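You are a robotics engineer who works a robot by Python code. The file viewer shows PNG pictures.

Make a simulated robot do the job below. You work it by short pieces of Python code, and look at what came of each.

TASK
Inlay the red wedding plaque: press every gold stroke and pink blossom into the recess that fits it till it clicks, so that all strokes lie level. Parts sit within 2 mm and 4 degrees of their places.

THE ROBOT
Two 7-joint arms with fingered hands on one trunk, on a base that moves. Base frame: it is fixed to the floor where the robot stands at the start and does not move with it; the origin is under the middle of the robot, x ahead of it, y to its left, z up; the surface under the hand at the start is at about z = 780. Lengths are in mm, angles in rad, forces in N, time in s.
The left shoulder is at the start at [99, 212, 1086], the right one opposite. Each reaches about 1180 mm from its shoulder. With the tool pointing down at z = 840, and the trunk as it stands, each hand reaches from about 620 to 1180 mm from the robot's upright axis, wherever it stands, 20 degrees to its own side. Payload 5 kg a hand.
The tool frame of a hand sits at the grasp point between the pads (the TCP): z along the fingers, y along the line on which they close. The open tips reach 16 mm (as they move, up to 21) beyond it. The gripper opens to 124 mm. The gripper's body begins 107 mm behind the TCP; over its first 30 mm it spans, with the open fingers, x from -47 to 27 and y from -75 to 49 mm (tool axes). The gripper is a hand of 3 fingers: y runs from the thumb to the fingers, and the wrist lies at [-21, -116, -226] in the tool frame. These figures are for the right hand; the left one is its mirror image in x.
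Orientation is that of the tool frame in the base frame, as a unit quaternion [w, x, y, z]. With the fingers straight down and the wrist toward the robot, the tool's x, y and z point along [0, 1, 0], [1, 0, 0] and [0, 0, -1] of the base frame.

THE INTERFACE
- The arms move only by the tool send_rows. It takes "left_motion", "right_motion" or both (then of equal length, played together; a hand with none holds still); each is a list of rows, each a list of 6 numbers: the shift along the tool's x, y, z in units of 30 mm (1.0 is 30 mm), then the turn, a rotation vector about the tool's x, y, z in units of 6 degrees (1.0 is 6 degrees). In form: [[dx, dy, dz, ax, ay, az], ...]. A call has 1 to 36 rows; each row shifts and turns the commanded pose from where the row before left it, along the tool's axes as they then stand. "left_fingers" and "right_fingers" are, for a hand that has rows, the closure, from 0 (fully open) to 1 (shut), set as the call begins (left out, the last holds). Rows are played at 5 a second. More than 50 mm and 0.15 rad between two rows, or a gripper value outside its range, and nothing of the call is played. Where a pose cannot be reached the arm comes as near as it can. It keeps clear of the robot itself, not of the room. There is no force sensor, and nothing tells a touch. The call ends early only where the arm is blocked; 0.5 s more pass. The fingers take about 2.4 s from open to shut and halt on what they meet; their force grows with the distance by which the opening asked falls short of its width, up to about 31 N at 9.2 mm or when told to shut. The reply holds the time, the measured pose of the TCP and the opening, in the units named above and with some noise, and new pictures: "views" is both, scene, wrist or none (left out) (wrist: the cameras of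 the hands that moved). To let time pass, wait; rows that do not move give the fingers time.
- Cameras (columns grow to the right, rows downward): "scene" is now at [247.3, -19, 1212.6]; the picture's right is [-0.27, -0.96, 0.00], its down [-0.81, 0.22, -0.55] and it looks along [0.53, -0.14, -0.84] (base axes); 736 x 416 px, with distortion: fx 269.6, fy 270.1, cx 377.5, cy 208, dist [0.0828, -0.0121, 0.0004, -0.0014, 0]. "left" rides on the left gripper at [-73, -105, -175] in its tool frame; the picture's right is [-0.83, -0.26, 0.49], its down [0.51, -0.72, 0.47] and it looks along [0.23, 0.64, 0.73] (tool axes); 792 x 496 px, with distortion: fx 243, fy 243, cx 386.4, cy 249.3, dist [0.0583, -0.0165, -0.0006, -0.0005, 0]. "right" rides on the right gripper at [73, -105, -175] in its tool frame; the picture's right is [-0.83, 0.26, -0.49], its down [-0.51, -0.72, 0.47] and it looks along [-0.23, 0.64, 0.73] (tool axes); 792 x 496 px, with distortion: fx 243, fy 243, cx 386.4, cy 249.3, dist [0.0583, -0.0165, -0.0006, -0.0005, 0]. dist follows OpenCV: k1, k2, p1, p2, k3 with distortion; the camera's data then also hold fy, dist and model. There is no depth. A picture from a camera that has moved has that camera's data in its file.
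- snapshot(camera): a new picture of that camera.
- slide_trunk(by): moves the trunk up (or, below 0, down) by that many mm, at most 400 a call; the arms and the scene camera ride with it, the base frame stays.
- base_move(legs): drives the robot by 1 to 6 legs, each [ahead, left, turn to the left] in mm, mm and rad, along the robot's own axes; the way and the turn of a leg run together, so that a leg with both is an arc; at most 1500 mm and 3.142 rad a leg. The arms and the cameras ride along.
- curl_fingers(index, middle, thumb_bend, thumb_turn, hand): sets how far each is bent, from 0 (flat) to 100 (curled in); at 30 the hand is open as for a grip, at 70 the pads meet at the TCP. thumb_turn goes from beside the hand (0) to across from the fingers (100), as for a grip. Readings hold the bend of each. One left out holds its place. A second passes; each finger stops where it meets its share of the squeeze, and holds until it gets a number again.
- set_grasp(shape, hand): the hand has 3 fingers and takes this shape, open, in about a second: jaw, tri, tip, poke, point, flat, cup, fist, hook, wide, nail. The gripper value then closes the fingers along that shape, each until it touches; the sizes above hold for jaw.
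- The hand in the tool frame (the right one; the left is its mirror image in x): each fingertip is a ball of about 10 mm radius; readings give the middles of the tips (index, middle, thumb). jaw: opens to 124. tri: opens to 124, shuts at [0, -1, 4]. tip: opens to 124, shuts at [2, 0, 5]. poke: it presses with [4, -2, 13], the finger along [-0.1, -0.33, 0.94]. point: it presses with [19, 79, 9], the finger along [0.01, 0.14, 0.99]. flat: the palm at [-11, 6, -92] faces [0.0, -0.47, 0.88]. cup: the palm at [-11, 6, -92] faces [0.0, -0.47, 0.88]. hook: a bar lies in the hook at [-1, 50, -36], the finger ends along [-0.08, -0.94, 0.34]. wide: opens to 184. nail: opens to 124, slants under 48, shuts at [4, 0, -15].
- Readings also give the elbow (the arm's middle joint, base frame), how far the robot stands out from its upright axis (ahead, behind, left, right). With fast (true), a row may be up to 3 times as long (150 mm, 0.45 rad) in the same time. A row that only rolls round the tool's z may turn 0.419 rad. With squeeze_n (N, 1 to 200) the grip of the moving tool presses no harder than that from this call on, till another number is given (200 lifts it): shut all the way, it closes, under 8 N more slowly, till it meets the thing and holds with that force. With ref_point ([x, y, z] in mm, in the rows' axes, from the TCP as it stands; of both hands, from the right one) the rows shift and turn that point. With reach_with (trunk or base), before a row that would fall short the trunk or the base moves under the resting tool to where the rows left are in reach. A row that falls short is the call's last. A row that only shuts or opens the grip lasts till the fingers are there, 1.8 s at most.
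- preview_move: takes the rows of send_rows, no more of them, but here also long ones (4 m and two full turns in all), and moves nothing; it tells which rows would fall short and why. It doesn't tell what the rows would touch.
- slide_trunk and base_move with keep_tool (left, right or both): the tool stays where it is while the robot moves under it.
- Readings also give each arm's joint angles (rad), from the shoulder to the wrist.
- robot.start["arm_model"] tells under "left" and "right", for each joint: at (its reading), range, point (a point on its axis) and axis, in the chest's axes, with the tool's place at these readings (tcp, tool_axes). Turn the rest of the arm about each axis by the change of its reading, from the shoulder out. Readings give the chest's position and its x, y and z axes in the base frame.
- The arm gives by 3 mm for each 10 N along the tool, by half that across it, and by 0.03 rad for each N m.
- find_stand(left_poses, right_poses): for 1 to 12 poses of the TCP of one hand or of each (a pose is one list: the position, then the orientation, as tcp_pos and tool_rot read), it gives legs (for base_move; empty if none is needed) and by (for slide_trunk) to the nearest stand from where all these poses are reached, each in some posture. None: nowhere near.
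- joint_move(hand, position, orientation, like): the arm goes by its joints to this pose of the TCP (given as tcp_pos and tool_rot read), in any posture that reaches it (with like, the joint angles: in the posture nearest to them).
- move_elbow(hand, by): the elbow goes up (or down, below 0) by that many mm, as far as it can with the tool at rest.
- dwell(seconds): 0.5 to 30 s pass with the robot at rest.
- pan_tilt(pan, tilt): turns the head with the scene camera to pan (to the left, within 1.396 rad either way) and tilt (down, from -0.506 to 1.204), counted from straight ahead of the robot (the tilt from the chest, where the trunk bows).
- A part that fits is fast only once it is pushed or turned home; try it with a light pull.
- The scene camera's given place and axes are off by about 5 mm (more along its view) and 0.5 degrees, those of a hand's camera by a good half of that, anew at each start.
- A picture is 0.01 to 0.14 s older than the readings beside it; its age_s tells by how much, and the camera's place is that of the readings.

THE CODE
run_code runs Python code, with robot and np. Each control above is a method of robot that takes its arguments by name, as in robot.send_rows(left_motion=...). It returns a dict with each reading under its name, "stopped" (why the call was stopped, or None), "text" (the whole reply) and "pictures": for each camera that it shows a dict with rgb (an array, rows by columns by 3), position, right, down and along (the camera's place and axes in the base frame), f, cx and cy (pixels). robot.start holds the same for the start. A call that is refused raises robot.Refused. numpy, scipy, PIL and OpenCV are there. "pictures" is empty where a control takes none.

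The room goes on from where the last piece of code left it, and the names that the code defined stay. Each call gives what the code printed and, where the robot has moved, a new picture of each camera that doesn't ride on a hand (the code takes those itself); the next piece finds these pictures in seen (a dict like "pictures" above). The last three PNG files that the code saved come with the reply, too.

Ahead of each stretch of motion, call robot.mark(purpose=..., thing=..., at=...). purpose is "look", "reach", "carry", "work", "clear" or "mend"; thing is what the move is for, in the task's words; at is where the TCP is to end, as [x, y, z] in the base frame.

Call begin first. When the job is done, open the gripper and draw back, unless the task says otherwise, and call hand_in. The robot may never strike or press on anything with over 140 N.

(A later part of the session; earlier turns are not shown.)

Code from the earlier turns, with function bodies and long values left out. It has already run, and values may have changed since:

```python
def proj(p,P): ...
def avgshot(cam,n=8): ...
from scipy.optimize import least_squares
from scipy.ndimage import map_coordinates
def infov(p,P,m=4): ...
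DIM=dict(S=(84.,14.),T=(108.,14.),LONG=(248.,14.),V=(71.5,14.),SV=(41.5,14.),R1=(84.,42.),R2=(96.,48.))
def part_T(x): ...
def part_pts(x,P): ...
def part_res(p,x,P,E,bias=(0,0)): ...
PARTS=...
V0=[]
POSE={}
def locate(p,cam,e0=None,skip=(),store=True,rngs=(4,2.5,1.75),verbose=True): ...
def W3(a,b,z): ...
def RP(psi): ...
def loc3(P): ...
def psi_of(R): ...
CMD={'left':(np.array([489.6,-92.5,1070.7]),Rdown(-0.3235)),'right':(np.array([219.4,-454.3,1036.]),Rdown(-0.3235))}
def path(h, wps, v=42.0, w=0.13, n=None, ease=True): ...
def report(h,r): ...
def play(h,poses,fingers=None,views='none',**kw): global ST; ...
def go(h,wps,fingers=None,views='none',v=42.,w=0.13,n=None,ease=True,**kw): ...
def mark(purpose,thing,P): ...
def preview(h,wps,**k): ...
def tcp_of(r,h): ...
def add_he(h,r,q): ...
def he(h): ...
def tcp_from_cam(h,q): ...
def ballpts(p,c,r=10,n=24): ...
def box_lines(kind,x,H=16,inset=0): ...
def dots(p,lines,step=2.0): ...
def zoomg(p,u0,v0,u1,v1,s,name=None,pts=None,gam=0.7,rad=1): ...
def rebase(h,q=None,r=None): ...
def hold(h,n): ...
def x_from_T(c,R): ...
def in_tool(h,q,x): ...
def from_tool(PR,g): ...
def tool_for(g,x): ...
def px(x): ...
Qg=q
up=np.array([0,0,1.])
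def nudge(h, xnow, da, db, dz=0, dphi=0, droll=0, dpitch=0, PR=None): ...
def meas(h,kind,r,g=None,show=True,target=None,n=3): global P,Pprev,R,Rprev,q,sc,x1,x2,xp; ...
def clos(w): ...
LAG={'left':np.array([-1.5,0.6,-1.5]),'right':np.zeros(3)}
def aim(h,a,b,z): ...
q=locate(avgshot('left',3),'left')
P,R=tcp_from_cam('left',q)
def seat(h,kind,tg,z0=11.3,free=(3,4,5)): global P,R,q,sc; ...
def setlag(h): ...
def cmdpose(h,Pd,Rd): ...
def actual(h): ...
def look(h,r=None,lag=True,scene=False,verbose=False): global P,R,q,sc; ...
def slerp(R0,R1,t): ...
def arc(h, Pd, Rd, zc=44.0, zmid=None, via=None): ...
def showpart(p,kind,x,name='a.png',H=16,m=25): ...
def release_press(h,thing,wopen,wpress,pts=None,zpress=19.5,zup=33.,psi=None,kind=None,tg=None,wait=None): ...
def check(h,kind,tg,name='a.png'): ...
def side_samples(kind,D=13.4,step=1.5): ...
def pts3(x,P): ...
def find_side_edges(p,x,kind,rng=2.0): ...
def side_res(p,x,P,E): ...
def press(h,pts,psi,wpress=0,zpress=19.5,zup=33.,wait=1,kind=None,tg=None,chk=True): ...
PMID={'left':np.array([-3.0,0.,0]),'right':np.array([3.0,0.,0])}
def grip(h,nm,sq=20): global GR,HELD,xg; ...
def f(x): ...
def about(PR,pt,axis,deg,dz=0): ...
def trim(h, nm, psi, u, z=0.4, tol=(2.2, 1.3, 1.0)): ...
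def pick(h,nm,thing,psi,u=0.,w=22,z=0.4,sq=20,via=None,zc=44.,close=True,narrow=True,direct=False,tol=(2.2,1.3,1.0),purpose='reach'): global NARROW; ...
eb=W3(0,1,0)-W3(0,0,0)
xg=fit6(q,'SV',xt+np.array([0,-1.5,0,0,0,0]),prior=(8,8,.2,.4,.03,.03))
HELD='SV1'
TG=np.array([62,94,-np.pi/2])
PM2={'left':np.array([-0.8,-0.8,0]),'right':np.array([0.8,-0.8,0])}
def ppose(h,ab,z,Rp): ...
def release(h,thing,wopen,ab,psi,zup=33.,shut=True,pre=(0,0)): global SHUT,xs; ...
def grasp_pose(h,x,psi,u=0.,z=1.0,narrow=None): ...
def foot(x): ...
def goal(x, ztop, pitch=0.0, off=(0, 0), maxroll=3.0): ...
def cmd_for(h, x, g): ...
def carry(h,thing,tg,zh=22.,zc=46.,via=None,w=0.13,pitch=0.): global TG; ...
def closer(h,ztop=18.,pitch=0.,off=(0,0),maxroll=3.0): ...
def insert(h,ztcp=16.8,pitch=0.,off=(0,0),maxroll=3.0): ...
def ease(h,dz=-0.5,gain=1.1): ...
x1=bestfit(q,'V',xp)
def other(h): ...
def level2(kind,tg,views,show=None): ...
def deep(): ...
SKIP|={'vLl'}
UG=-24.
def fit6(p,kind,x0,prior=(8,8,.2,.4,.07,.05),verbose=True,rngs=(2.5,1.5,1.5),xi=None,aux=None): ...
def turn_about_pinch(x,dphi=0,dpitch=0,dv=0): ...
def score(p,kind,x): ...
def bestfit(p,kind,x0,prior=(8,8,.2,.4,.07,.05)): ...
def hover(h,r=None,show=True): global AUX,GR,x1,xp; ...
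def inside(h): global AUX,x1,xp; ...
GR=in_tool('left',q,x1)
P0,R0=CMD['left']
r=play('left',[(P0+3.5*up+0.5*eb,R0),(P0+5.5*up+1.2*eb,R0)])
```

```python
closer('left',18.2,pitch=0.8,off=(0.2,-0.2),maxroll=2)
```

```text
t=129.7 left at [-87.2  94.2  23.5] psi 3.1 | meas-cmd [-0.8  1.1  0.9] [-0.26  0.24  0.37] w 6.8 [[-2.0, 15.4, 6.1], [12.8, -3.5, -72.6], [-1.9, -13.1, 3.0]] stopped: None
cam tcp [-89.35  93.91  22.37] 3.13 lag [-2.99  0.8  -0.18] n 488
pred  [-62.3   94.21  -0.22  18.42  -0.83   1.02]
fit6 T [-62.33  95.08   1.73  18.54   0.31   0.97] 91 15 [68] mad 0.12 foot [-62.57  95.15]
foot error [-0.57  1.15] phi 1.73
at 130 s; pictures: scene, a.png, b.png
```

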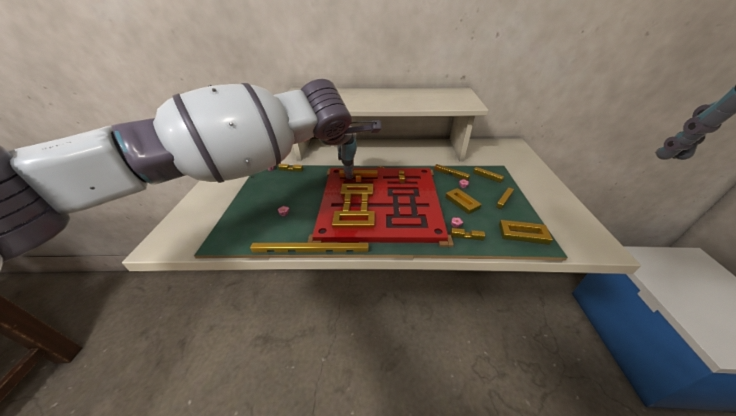

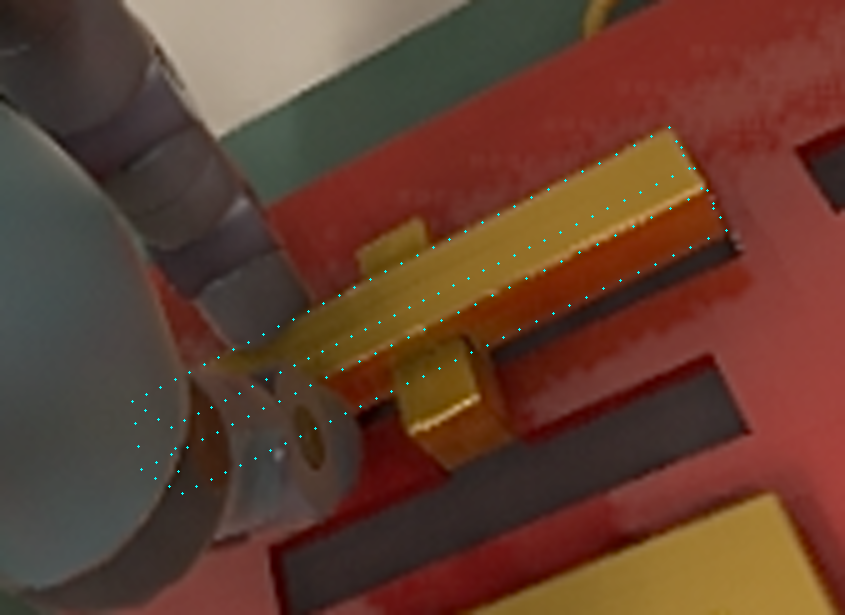

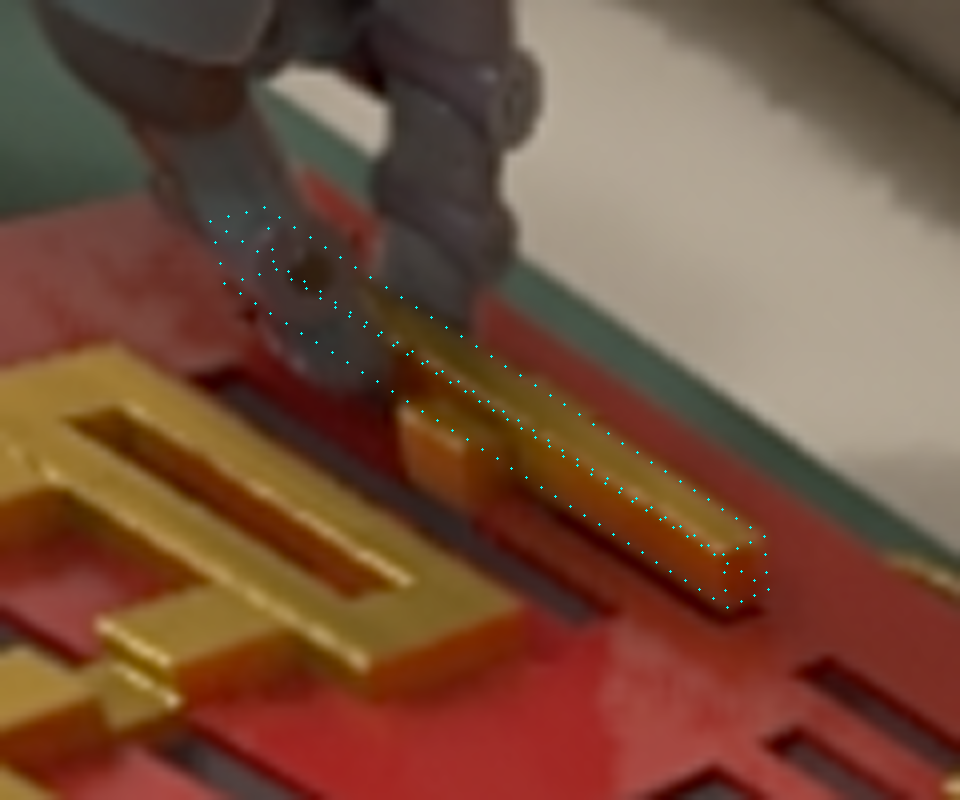

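```python
closer('left',17.6,pitch=0.8,off=(0.1,0.0),maxroll=2)
```

```text
t=130.2 left at [-86.9  94.6  21.7] psi 1.5 | meas-cmd [-1.1  1.8  0.1] [-0.31  0.31  0.2 ] w 6.8 [[-2.7, 14.8, 5.9], [12.8, -3.5, -72.6], [-2.7, -13.9, 3.2]] stopped: None
cam tcp [-88.35  94.26  21.49] 1.66 lag [-2.58  1.49 -0.04] n 503
pred  [-61.31  94.73   0.26  17.67   0.34   0.96]
fit6 T [-60.88  96.35   4.24  18.15   0.68  -0.  ] 86 15 [69] mad 0.15 foot [-60.89  96.51]
foot error [1.11 2.51] phi 4.24
at 130 s; pictures: scene, a.png, b.png
```

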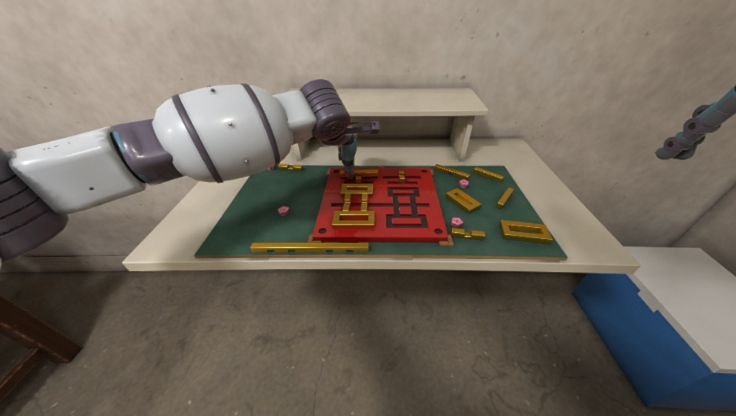

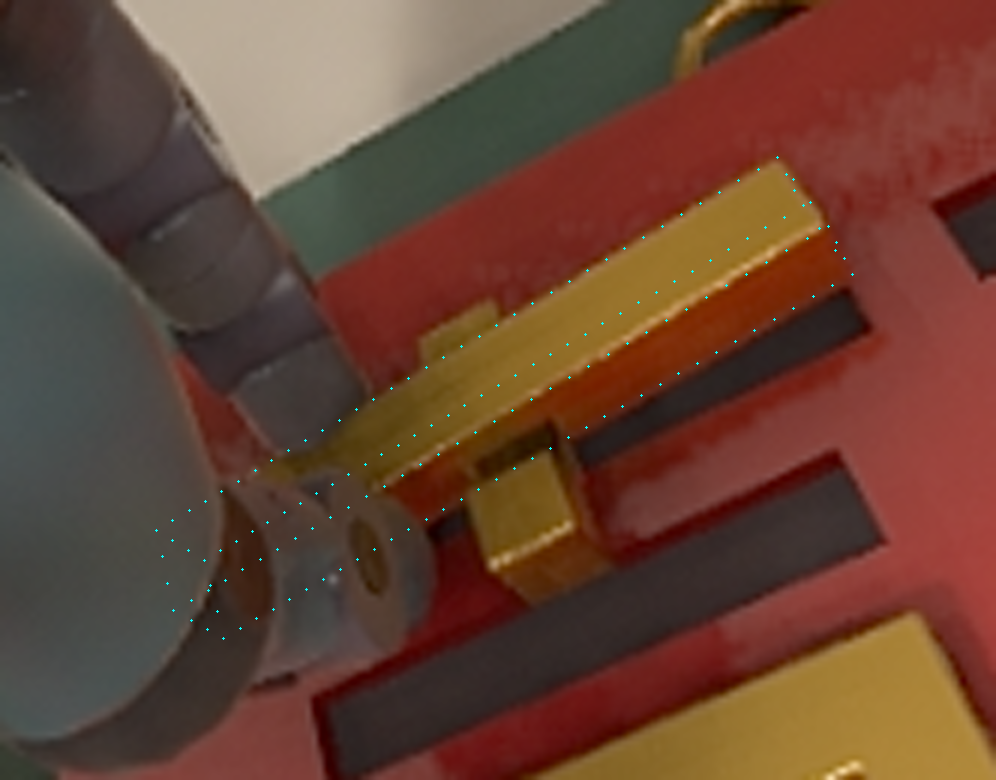

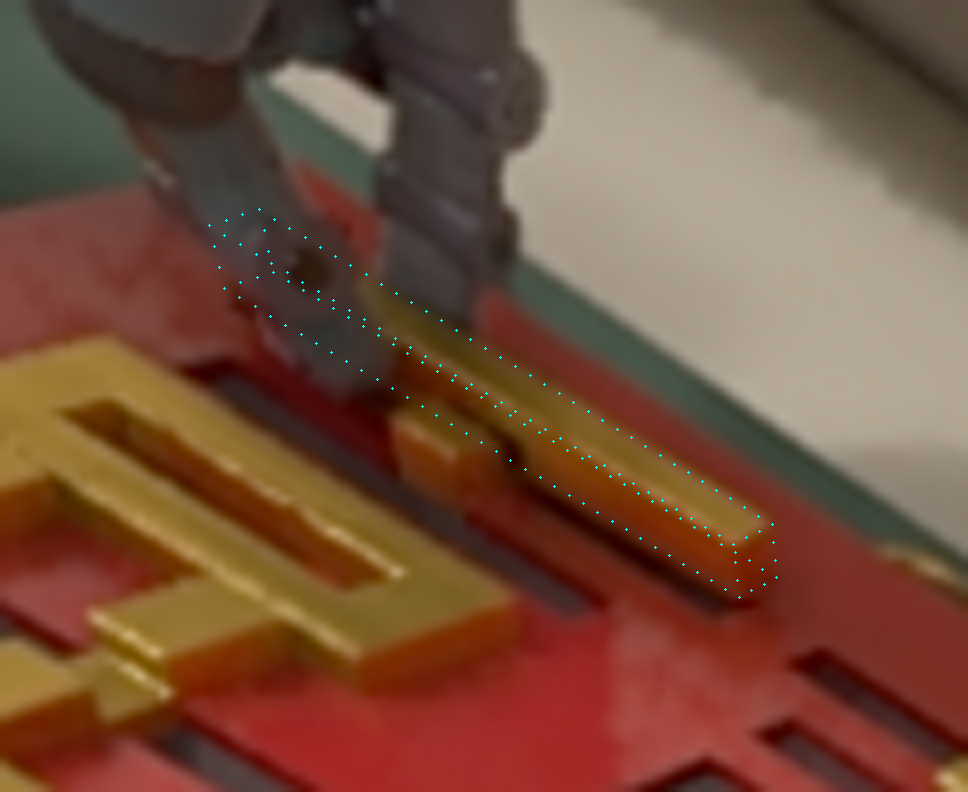

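```python
for i in range(3):
    r=robot.dwell(seconds=0.7); report('left',r); print(r['left_bend']); hover('left',None,show=(i==2))
```

```text
t=130.9 left at [-87.   94.5  21.6] psi 1.8 | meas-cmd [-1.2  1.8  0. ] [-0.22  0.38 -0.05] w 6.8 [[-2.7, 14.8, 5.9], [12.8, -3.5, -72.6], [-3.1, -12.8, 3.7]] stopped: None
[65.0, 100.0, 68.0, 100.0]
cam tcp [-88.44  94.24  21.5 ] 1.68 lag [-2.67  1.48 -0.03] n 504
pred  [-60.96  96.34   4.27  18.19   0.71  -0.05]
fit6 T [-60.94  96.01   3.26  18.21   0.31   0.11] 91 19 [66] mad 0.14 foot [-60.97  96.09]
foot error [1.03 2.09] phi 3.26
t=131.6 left at [-86.9  94.4  21.6] psi 1.8 | meas-cmd [-1.2  1.7  0. ] [-0.22  0.38 -0.05] w 6.8 [[-2.7, 14.8, 5.9], [12.8, -3.5, -72.6], [-2.3, -13.3, 3.5]] stopped: None
[65.0, 100.0, 68.0, 100.0]
cam tcp [-88.41  94.22  21.51] 1.68 lag [-2.64  1.45 -0.02] n 499
pred  [-60.91  95.99   3.26  18.21   0.31   0.11]
fit6 T [-60.84  95.98   3.27  18.12   3.27   0.16] 89 0 [69] mad 0.08 foot [-60.92  96.77]
foot error [1.08 2.77] phi 3.27
t=132.3 left at [-86.8  94.5  21.6] psi 1.7 | meas-cmd [-1.   1.7  0. ] [-0.15  0.29  0.04] w 6.8 [[-2.7, 14.8, 5.9], [12.8, -3.5, -72.6], [-2.3, -13.3, 3.5]] stopped: None
[65.0, 100.0, 68.0, 100.0]
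cam tcp [-88.26  94.22  21.46] 1.67 lag [-2.49  1.46 -0.07] n 499
pred  [-60.68  95.97   3.26  18.07   3.26   0.15]
fit6 T [-61.06  95.05   0.88  18.16   1.55  -0.03] 92 7 [69] mad 0.1 foot [-61.06  95.43]
foot error [0.94 1.43] phi 0.88
at 132 s; pictures: scene, a.png, b.png
```

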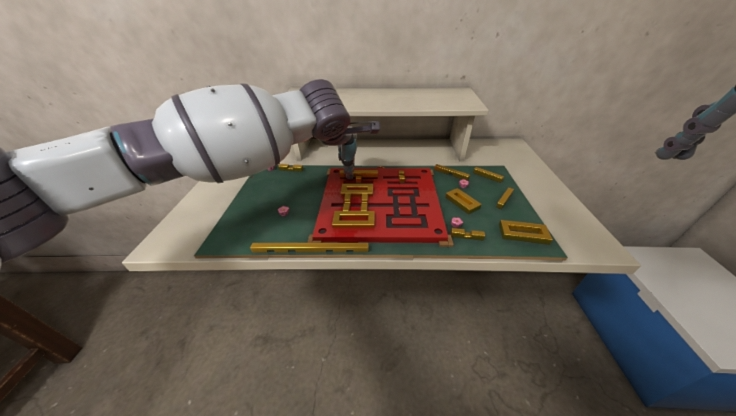

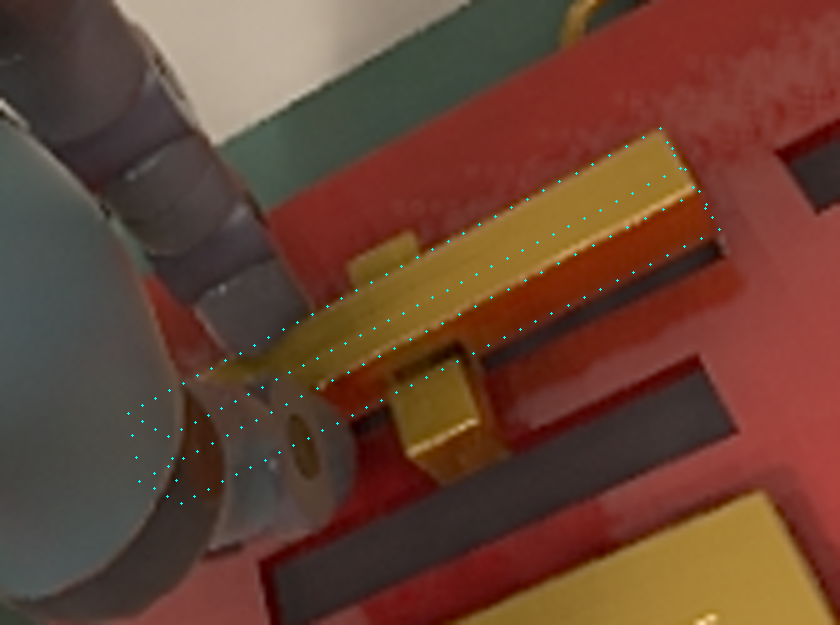

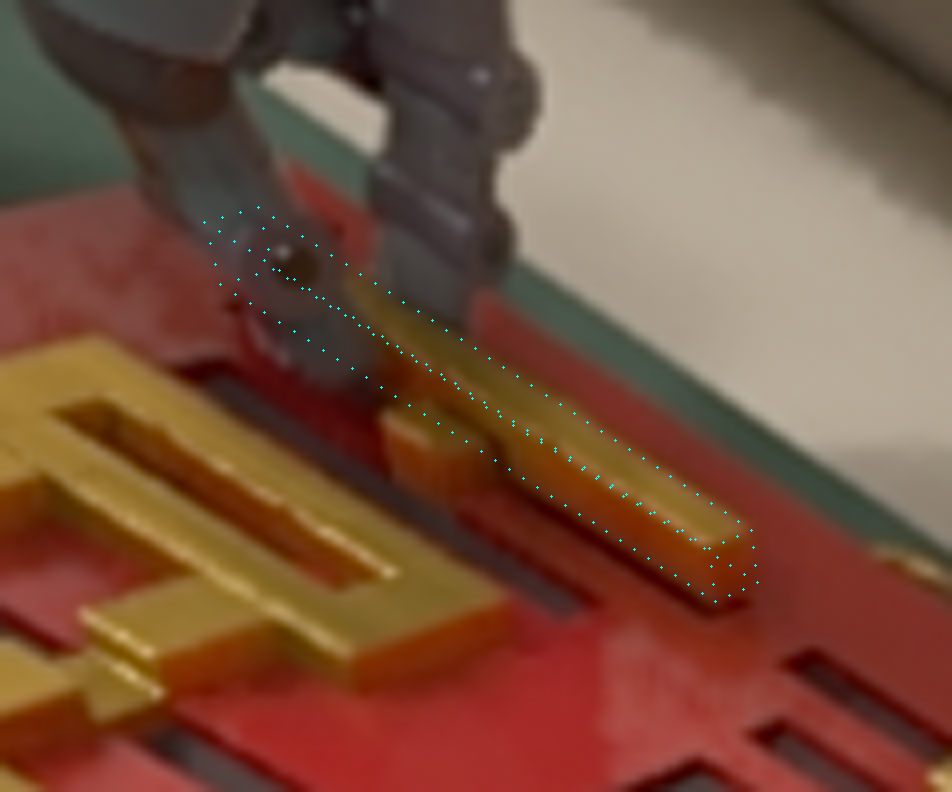

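```python
x1[4]=np.radians(0.5)
A=cmd_for('left',x1,goal(x1,18.2,0.0,(0.,0.),2))
r=play('left',[A,A],fingers=1.0,squeeze_n=8)
hover('left',r)
```

```text
t=133.2 left at [-85.6  93.2  21. ] psi 0.6 | meas-cmd [ 1.1  1.2 -0.6] [-0.22  0.37  0.21] w 8.3 [[-2.9, 14.4, 5.0], [12.8, -3.5, -72.6], [-1.1, -14.7, 2.7]] stopped: None
cam tcp [-88.1   93.24  21.37] 0.67 lag [-1.39  1.22 -0.21] n 497
pred  [-60.9   93.59  -0.12  18.07   1.54  -0.02]
fit6 T [-61.44  92.97  -0.24  16.9    3.14   2.09] 97 0 [78] mad 0.07 foot [-61.95  93.74]
foot error [ 0.05 -0.26] phi -0.24
at 133 s; pictures: scene, a.png, b.png
```

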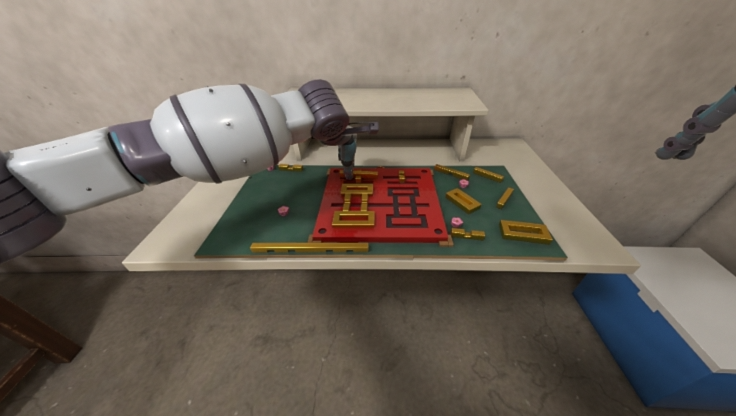

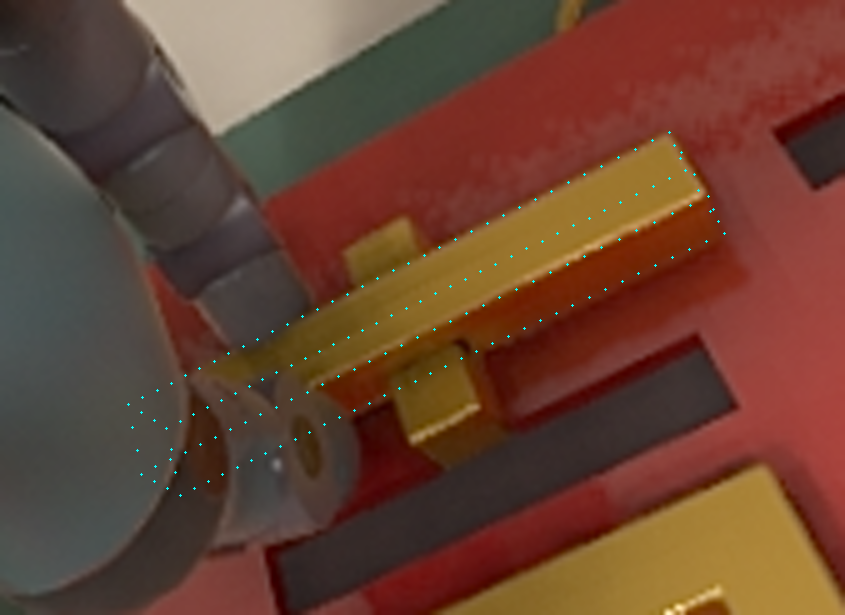

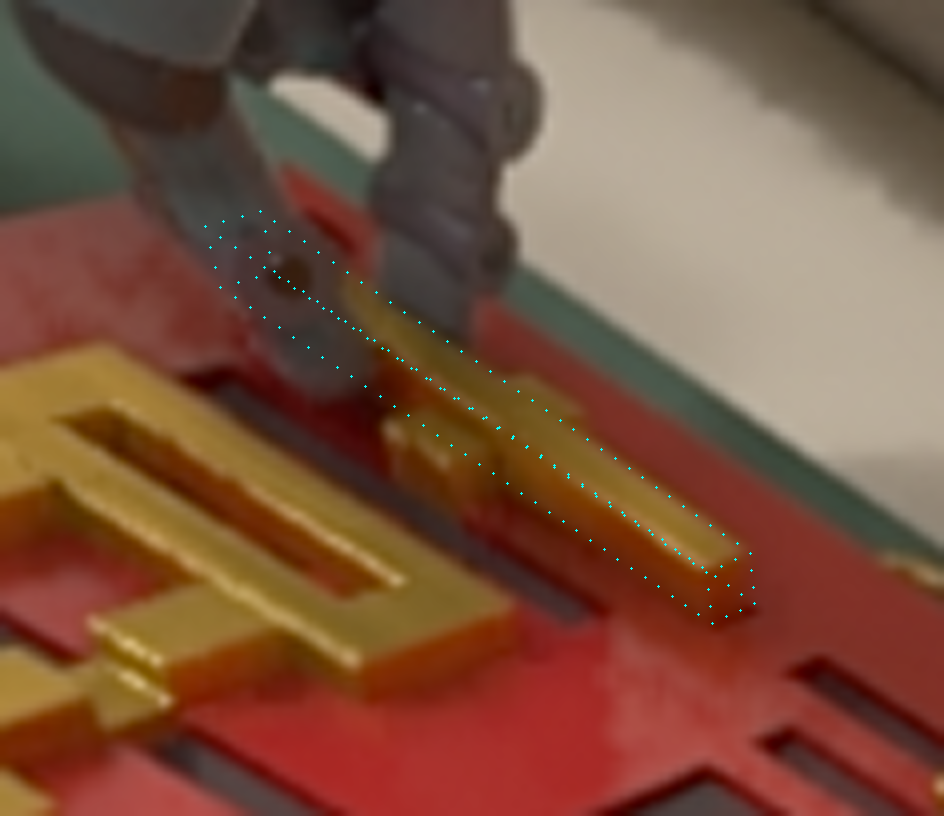

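```python
A=nudge('left',x1,-0.1,0.5,0,0,PR=(P,R)); dz=16.9-loc3(P)[2]
r=play('left',[(A[0]+0.3*dz*up,A[1]),(A[0]+dz*up,A[1])]); inside('left')
```

```text
t=134.2 left at [-87.1  95.   18.2] psi 0.6 | meas-cmd [-0.3  2.5  1.1] [-0.16  0.28  0.3 ] w 9.0 [[-2.6, 15.6, 6.9], [12.8, -3.5, -72.6], [-1.7, -15.6, 3.0]] stopped: None
cam tcp [-89.04  94.29  17.91] 0.67 lag [-2.22  1.78  0.8 ] n 489
pred  [-62.38  94.02  -0.24  13.45   3.14   2.08]
fit6 T [-62.39  94.22  -0.19  14.05   2.67   0.46] 86 0 [74] mad 0.1 foot [-62.5   94.87]
at 134 s; pictures: scene, a.png
```

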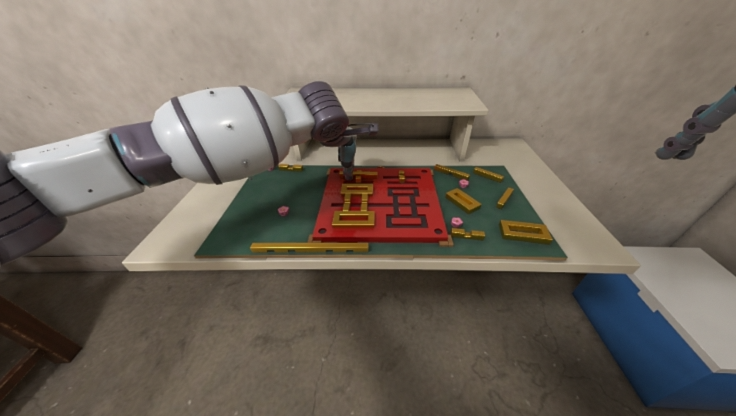

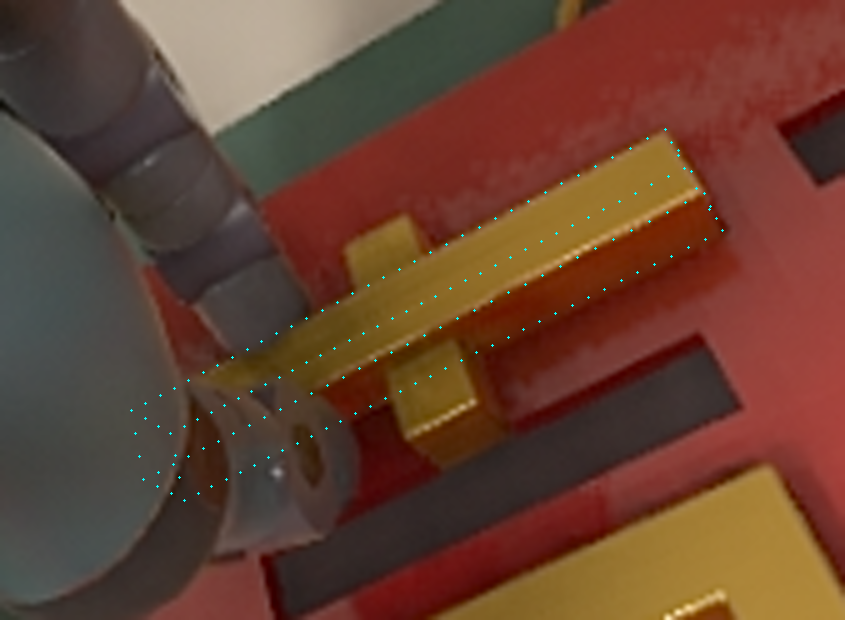

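```python
LAG['left']=np.array([-2.0,1.5,0.0])
ok=release('left','gold stroke (top bar)',19,(-83,94),0,pre=(0.2,-0.3))
print(ok); level2('T',TG,[q,other('left')])
if ok: press('left',[(-83,94)],0,wait=2,zpress=17); level2('T',TG,[q,other('left')])
```

```text
t=136.5 left at [-83.9  93.9  34.3] psi 0.2 | meas-cmd [0.1 1.4 1.3] [-0.28  0.27 -0.  ] w 21.0 [[-2.3, 19.7, 5.5], [12.2, -4.3, -57.0], [-0.7, -20.7, 4.2]] stopped: None
cam tcp [-85.47  93.3   33.44] 0.09 lag [-1.47  0.8   0.44] n 520
T [-62.    94.     0.     9.95   0.    -0.09] [110] mad 0.07 bias [ 0.03 -0.02]
T [-62.04  93.08   0.08  11.6    0.     0.  ] [108] mad 0.08 bias [ 0.   -0.03]
True
T [-62.22  93.8    0.2   10.26   0.     0.22] [108, 101] mad 0.14 bias [ 0.18 -0.01]
   ends [10.46 10.05]
t=138.2 left at [-85.2  95.8  22.9] psi 0.0 | meas-cmd [-0.6  2.6  6.3] [-0.63  0.02  0.07] w 0.1 [[-4.1, 7.4, 6.4], [11.8, -5.2, -59.8], [0.1, -7.2, 2.7]] stopped: None
cam tcp [-86.62  95.3   23.22] 0.16 lag [-2.08  2.1   6.66] n 515
T [-62.    94.     0.     9.45   0.    -0.16] [84] mad 0.08 bias [-0.01 -0.08]
T [-62.21  93.84   0.11   9.7    0.     0.  ] [84] mad 0.07 bias [-0.   -0.13]
T [-62.4   94.34   0.12   8.77   0.    -0.11] [84, 75] mad 0.18 bias [ 0.18 -0.13]
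   ends [8.67 8.87]
at 138 s; pictures: scene, a.png
```

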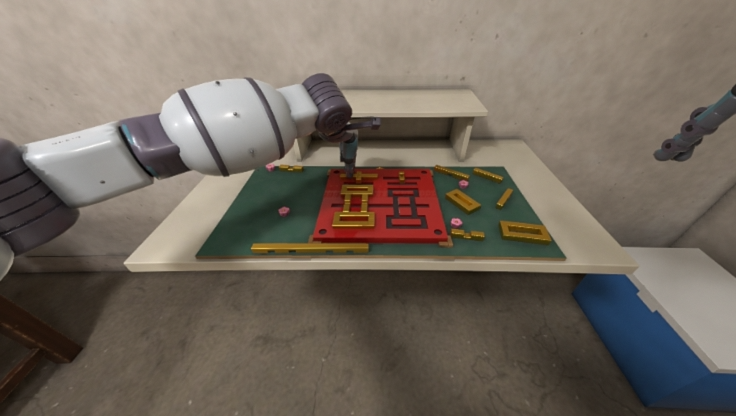

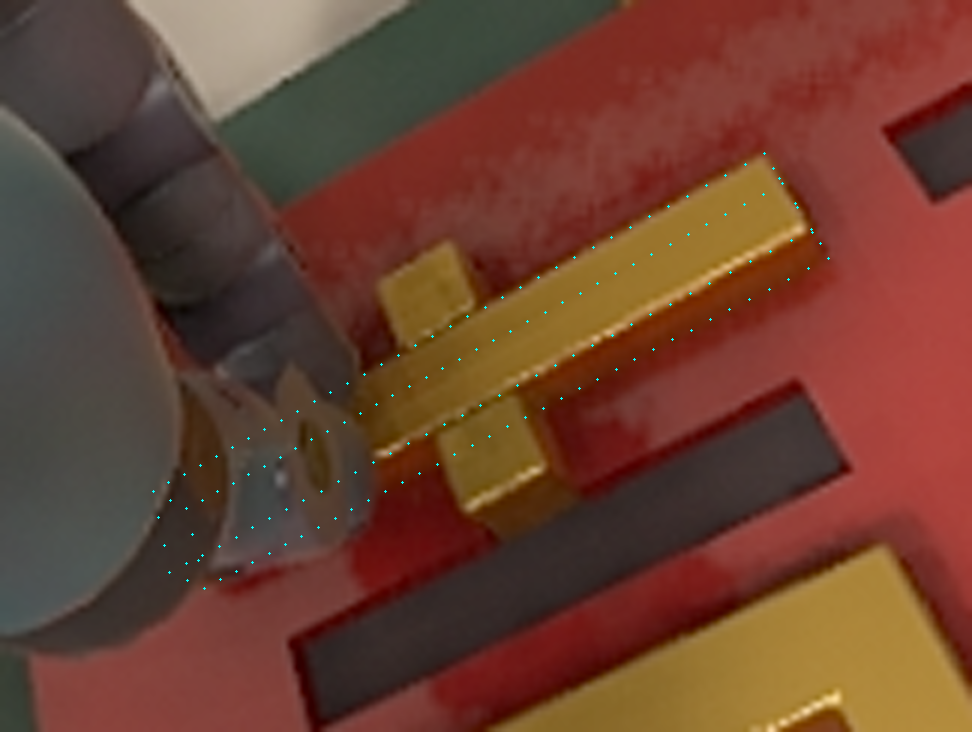

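```python
SKIP|={'topL'}
BS=[7.0,6.5]
def bl_samples(rc=None,rp=None):
    rc=BS[0] if rc is None else rc; rp=BS[1] if rp is None else rp; P_=[];N=[]
    for k in range(5):
        t=k*2*np.pi/5
        for d in np.radians(np.linspace(-55,55,9)):
            n=np.array([np.cos(t+d),np.sin(t+d)]); P_.append(rc*np.array([np.cos(t),np.sin(t)])+rp*n); N.append(n)
    return np.array(P_),np.array(N)
def find_bl_edges(p,x,rng=2.5):
    P_,N=bl_samples(); Wp=part_pts(x,P_); Tn=np.c_[-N[:,1],N[:,0]]
    uv=proj(p,Wp); t=proj(p,part_pts(x,P_+Tn*.3))-uv; t/=np.linalg.norm(t,axis=1,keepdims=True)+1e-12
    n=np.c_[-t[:,1],t[:,0]]; n*=np.sign(np.sum(n*(proj(p,part_pts(x,P_+N*.3))-uv),1))[:,None]
    ok=infov(p,Wp,rng+3); ts=np.arange(-rng-2.25,rng+2.26,0.25); im=p['rgb'].astype(np.float32)
    q_=uv[:,None,:]+n[:,None,:]*ts[None,:,None]
    prof=np.stack([map_coordinates(im[...,ch],[q_[...,1],q_[...,0]],order=1,mode='nearest') for ch in range(3)],-1)
    f=prof@np.array([0.6,1.,0.6]); gr=np.zeros_like(f); gr[:,3:-3]=f[:,:-6]-f[:,6:]
    gr[:,:8]=0; gr[:,-8:]=0; j=np.argmax(gr,1); idx=[]; pts=[]
    for i in np.where(ok)[0]:
        k=j[i]
        if k<=8 or k>=len(ts)-9 or gr[i,k]<25: continue
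        a=prof[i,k-7]; b=prof[i,k+7]
        if not(a[0]>85 and a[0]>1.25*a[1] and a[2]>1.02*a[1] and a[1]>0.4*a[0]): continue
        side=b[0]>1.4*b[1] and b[2]>1.05*b[1]; red=b[0]>1.8*b[1]; mat=b[1]>1.02*b[0]
        if not(side or red or mat): continue
        ww=np.clip(gr[i,k-4:k+5]-0.5*gr[i,k],0,None); idx.append(i); pts.append(uv[i]+n[i]*(ww@ts[k-4:k+5])/ww.sum())
    idx=np.array(idx,int); return idx,np.array(pts).reshape(-1,2),n[idx],np.zeros(len(idx),int)
def fit_bl(views,x0,free=(0,1,2),prior=(8,8,1,.4,.07,.07),shape=False,search=False,verbose=True):
    x0=np.r_[x0,np.zeros(6-len(x0))].astype(float); best=None; free=list(free)
    for dth in (np.radians([0,18,36,-18]) if search else [0]):
        x=x0.copy(); x[2]+=dth; sh=np.array(BS)
        for rng in (3.5,2.5,1.5,1.5):
            Es=[find_bl_edges(v,x,rng) for v in views]
            def f(y):
                z=x.copy(); z[free]=y[:-2]; P_,_=bl_samples(*y[-2:])
                return np.concatenate([part_res(v,z,P_,E)/0.3 for v,E in zip(views,Es)]+[(z-x0)/np.array(prior)*2,(y[-2:]-BS)/(2 if shape else 0.04)])
            so=least_squares(f,np.r_[x[free],sh],loss='soft_l1',x_scale='jac'); x[free]=so.x[:-2]; sh=so.x[-2:]
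        s=np.sum(np.exp(-(so.fun[:-8]*.3/.4)**2))
        if best is None or s>best[0]: best=(s,x.copy(),sh,[len(E[0]) for E in Es],np.median(abs(so.fun))*.3)
    if verbose: print('blossom',px(best[1]),'shape',np.round(best[2],2),best[3],'mad',round(best[4],2),'foot',np.round(foot(best[1]),2))
    return best[1]
for nm,ab in dict(BL1=(-337.6,162.3),BL2=(-240.5,-47.8),BL3=(236.7,75.4),BL4=(181.7,-87.3)).items():
    PARTS[nm]=('B',*ab,0); vs=V0[1:3]+V0[4:]+[Qg]
    xx=fit_bl(vs,[*ab,0,-3.3],search=True,verbose=False); POSE[nm]=fit_bl(vs,xx,free=(0,1,2,3),prior=(8,8,1,4,.1,.1),shape=True)
def showbl(p,x,name='a.png',m=32):
    c=proj(p,part_T(x)[0])[0]; an=np.linspace(0,2*np.pi,24)
    d=np.vstack([proj(p,part_pts(x,bl_samples()[0])),proj(p,pts3(x,np.c_[8.7*np.cos(an),8.7*np.sin(an),np.full(24,-14.)]))]); return zoomg(p,c[0]-m*1.3,c[1]-m*1.3,c[0]+m*1.3,c[1]+m*1.3,int(380/m),name,d)
showbl(Qg,POSE['BL2']); showbl(V0[2],POSE['BL4'],'b.png');
```

```text
blossom [-338.55  163.04  -11.42   -3.96    0.      0.  ] shape [6.07 6.76] [27, 27, 0, 0, 0] mad 0.1 foot [-338.55  163.04]
blossom [-240.29  -47.22   29.12   -2.76    0.      0.  ] shape [6.88 6.04] [26, 0, 0, 0, 28] mad 0.08 foot [-240.29  -47.22]
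blossom [236.76  75.5   13.86  -3.53   0.     0.  ] shape [6.76 6.27] [0, 16, 20, 15, 0] mad 0.05 foot [236.76  75.5 ]
blossom [181.57 -87.13  52.89  -3.57   0.     0.  ] shape [6.94 6.1 ] [0, 18, 20, 13, 0] mad 0.05 foot [181.57 -87.13]
at 138 s; pictures: a.png, b.png
```

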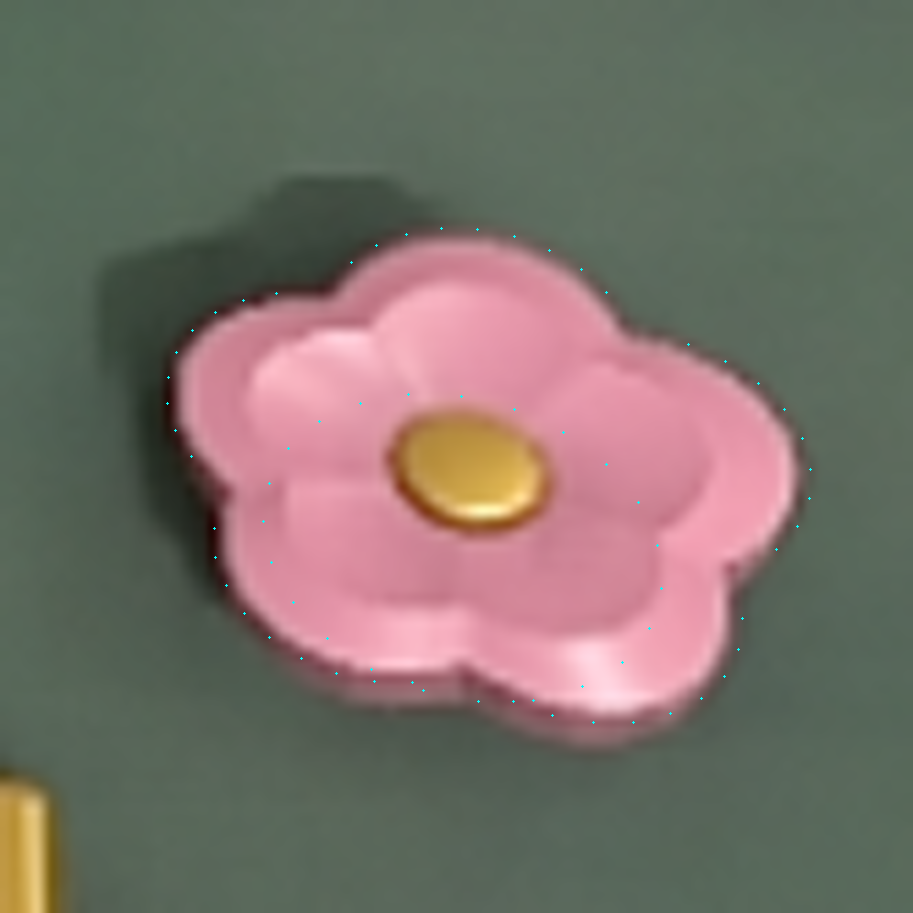

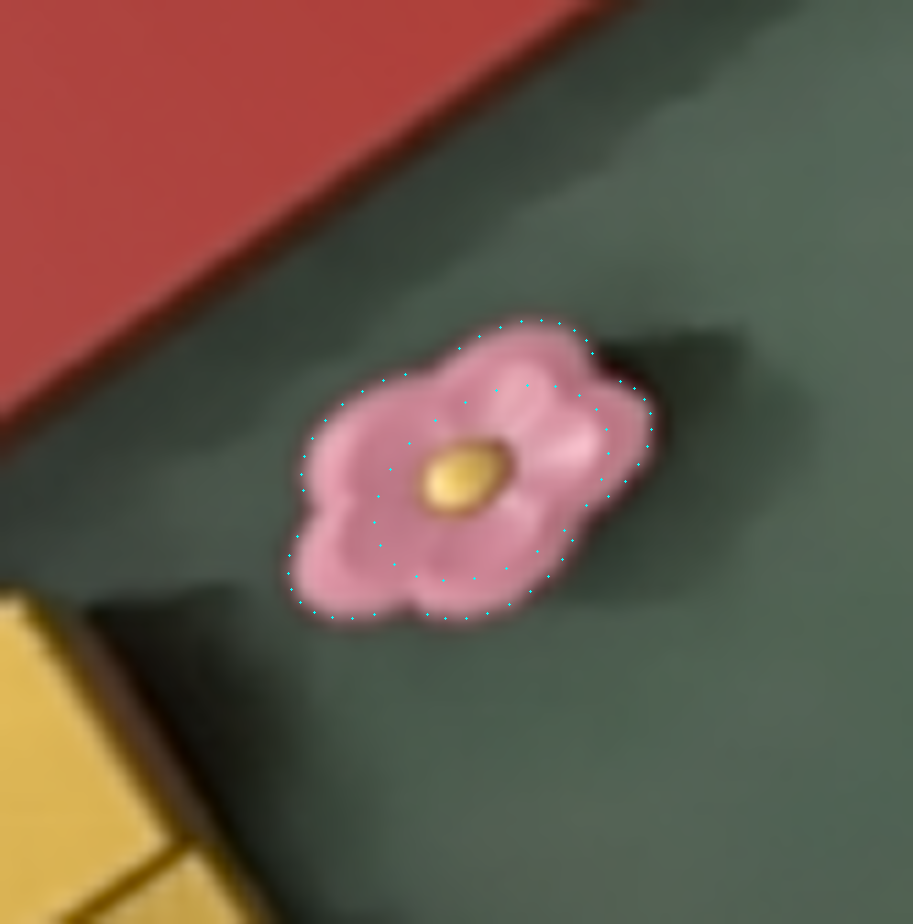

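```python
BS=[6.9,6.05]; ZB=-3.4
for nm in ('BL1','BL2','BL3','BL4'): POSE[nm]=fit_bl(V0[1:3]+V0[4:]+[Qg],np.r_[POSE[nm][:3],ZB])
def bl_pose(h,x,psi,z=0.4): return W3(x[0],x[1],z)-RP(psi)@np.array([-0.3 if h=='left' else 0.3,-2.3,0]),RP(psi)
def pick_bl(h,nm,psi,z=0.4,via=None,w=33,sq=8):
    global GR,xg,HELD,UG
    UG=0; Pd,Rd=bl_pose(h,POSE[nm],psi,z); mark('reach','pink blossom',Pd); Pc_,Rc_=cmdpose(h,Pd,Rd)
    r=play(h,path(h,arc(h,Pc_+1.5*up,Rc_,via=via))+[(Pc_,Rc_)],fingers=clos(w))
    if r['stopped']: raise RuntimeError('stopped')
    look(h,r); POSE[nm]=fit_bl([q],POSE[nm]); Pd,Rd=bl_pose(h,POSE[nm],psi,z); err=R.T@(P-Pd); print('grasp error',np.round(err,1))
    if np.any(abs(err)>[1.6,1.6,1.1]):
        r=play(h,[cmdpose(h,Pd,Rd)]); look(h,r); err=R.T@(P-Pd); print('after trim',np.round(err,1))
    r=play(h,hold(h,3),fingers=1.0,squeeze_n=sq); look(h,r)
    xg=fit_bl([q],POSE[nm],free=(0,1,2),search=True); GR=in_tool(h,q,xg); HELD=nm; print('in tool',np.round(GR[0],2)); showbl(q,xg)
LAG['left']=np.array([-1.5,1.0,0.0])
th=np.degrees(POSE['BL2'][2]); psi=(th-90+36)%72-36; print(psi)
pick_bl('left','BL2',psi)
```

```text
blossom [-337.88  162.76  -10.62   -3.4     0.      0.  ] shape [6.9  6.06] [25, 27, 0, 0, 0] mad 0.11 foot [-337.88  162.76]
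blossom [-240.13  -47.14   29.1    -3.4     0.      0.  ] shape [6.92 6.07] [27, 0, 0, 0, 27] mad 0.09 foot [-240.13  -47.14]
blossom [236.7   75.36  13.64  -3.4    0.     0.  ] shape [6.91 6.06] [0, 14, 21, 13, 0] mad 0.07 foot [236.7   75.36]
blossom [181.6  -87.13  52.82  -3.4    0.     0.  ] shape [6.92 6.08] [0, 19, 18, 19, 0] mad 0.07 foot [181.6  -87.13]
11.101100245284599
t=140.5 left at [-240.1  -45.3    2.5] psi 11.0 | meas-cmd [-0.7  0.6  2.1] [-0.42  0.3   0.16] w 32.9 [[-1.6, 26.3, 4.7], [11.4, -3.8, -57.5], [-0.5, -27.0, 2.9]] stopped: None
cam tcp [-241.53  -45.18    1.63] 10.94 lag [-2.16  0.76  1.23] n 344
blossom [-240.4   -47.39   29.28   -3.4     0.      0.  ] shape [6.91 6.06] [21] mad 0.06 foot [-240.4   -47.39]
grasp error [ 0.4  0.1 -1.2]
t=141.0 left at [-238.8  -43.5   -0.9] psi 11.0 | meas-cmd [ 0.2  2.4 -0.1] [-0.4   0.18  0.32] w 32.9 [[-1.6, 26.3, 4.7], [11.4, -3.8, -57.5], [-0.5, -27.0, 2.9]] stopped: None
cam tcp [-240.5   -45.13   -0.07] 10.94 lag [-1.53  0.82  0.77] n 350
after trim [-0.6 -0.1  0.5]
t=142.9 left at [-238.7  -43.5   -0.8] psi 11.0 | meas-cmd [0.3 2.4 0. ] [-0.47  0.26  0.4 ] w 19.4 [[-2.1, 19.7, 4.4], [12.2, -4.3, -67.0], [-0.9, -19.8, 3.0]] stopped: None
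cam tcp [-240.33  -45.13    0.05] 10.92 lag [-1.36  0.82  0.88] n 350
blossom [-242.46  -49.53   63.87   -3.4     0.      0.  ] shape [6.91 6.06] [13] mad 0.13 foot [-242.46  -49.53]
in tool [ 2.92 -3.92  3.44]
at 143 s; pictures: scene, a.png
```

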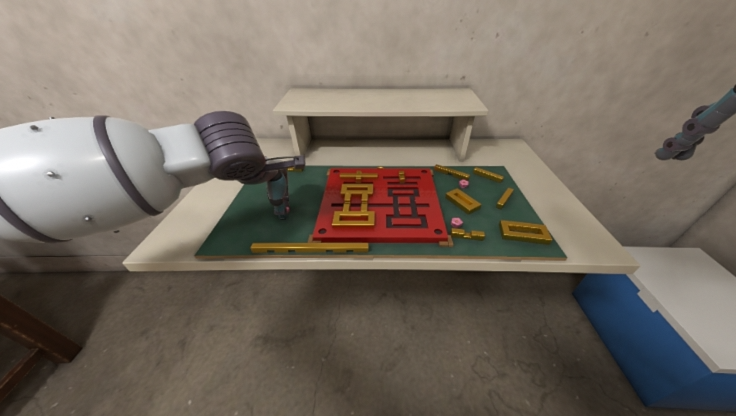

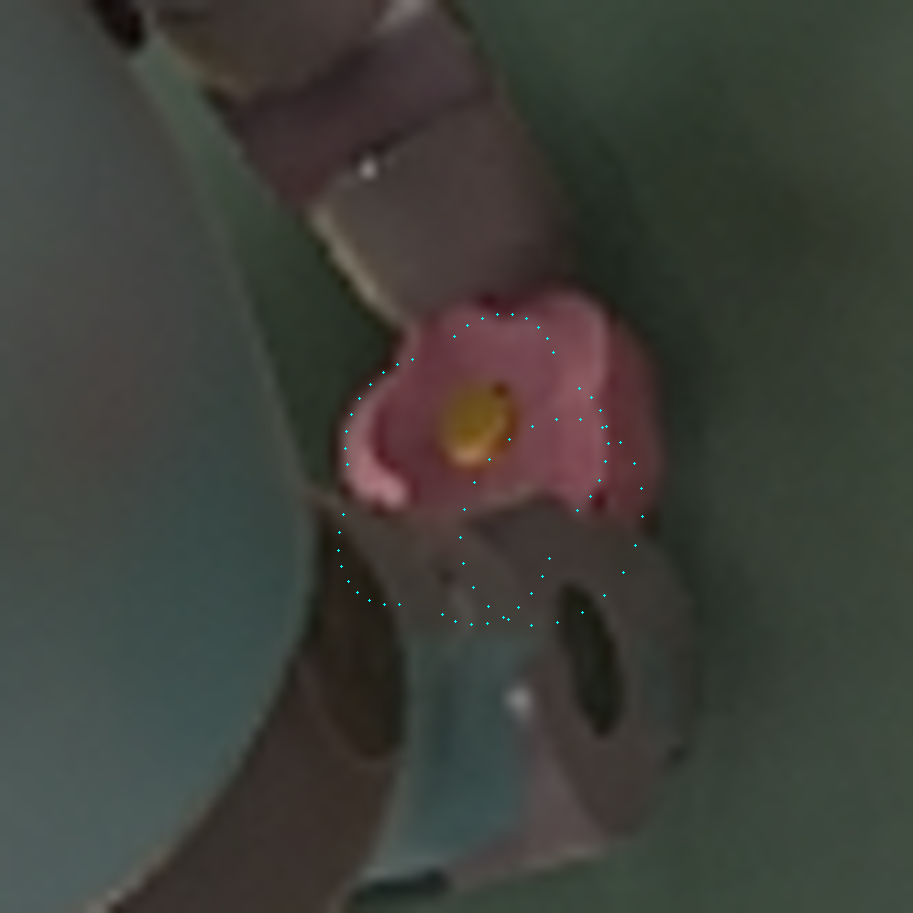

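```python
print(PMID,PM2,LAG,DIM)
h='left'
look(h,None,lag=False)
print(loc3(P),psi_of(R),px(xg), POSE['BL2'])
c=proj(q,W3(-241,-46,-3.4)[None])[0]
zoomg(q,c[0]-45,c[1]-45,c[0]+45,c[1]+45,10,'a.png')
o=other(h); c=proj(o,W3(-241,-46,-3.4)[None])[0]; print(c)
zoomg(o,c[0]-40,c[1]-40,c[0]+40,c[1]+40,10,'b.png')
sc=locate(avgshot('scene',8),'scene',skip=SKIP,verbose=True,store=False)
zoomg(sc,150,60,600,330,2,'c.png')
```

```text
{'left': array([-3.,  0.,  0.]), 'right': array([3., 0., 0.])} {'left': array([-0.8, -0.8,  0. ]), 'right': array([ 0.8, -0.8,  0. ])} {'left': array([-1.35886526,  0.81678344,  0.88102558]), 'right': array([0., 0., 0.])} {'S': (84.0, 14.0), 'T': (108.0, 14.0), 'LONG': (248.0, 14.0), 'V': (71.0, 14.0), 'SV': (41.0, 14.0), 'R1': (84.0, 42.0), 'R2': (96.0, 48.0)}
cam tcp [-240.34  -45.14    0.05] 10.92 lag [-1.36  0.82  0.89] n 351
[-240.33563146  -45.1355001     0.05442485] 10.918088187170024 [-242.46  -49.53   63.87   -3.4     0.      0.  ] [-240.40264998  -47.39112644    0.51101443   -3.4           0.
    0.        ]
[-21.21032983  25.77571709]
scene n 778 mad 0.073 e [-1.47  2.58 -8.09] [ 0.23 -0.37 -0.19]
at 143 s; pictures: a.png, b.png, c.png
```

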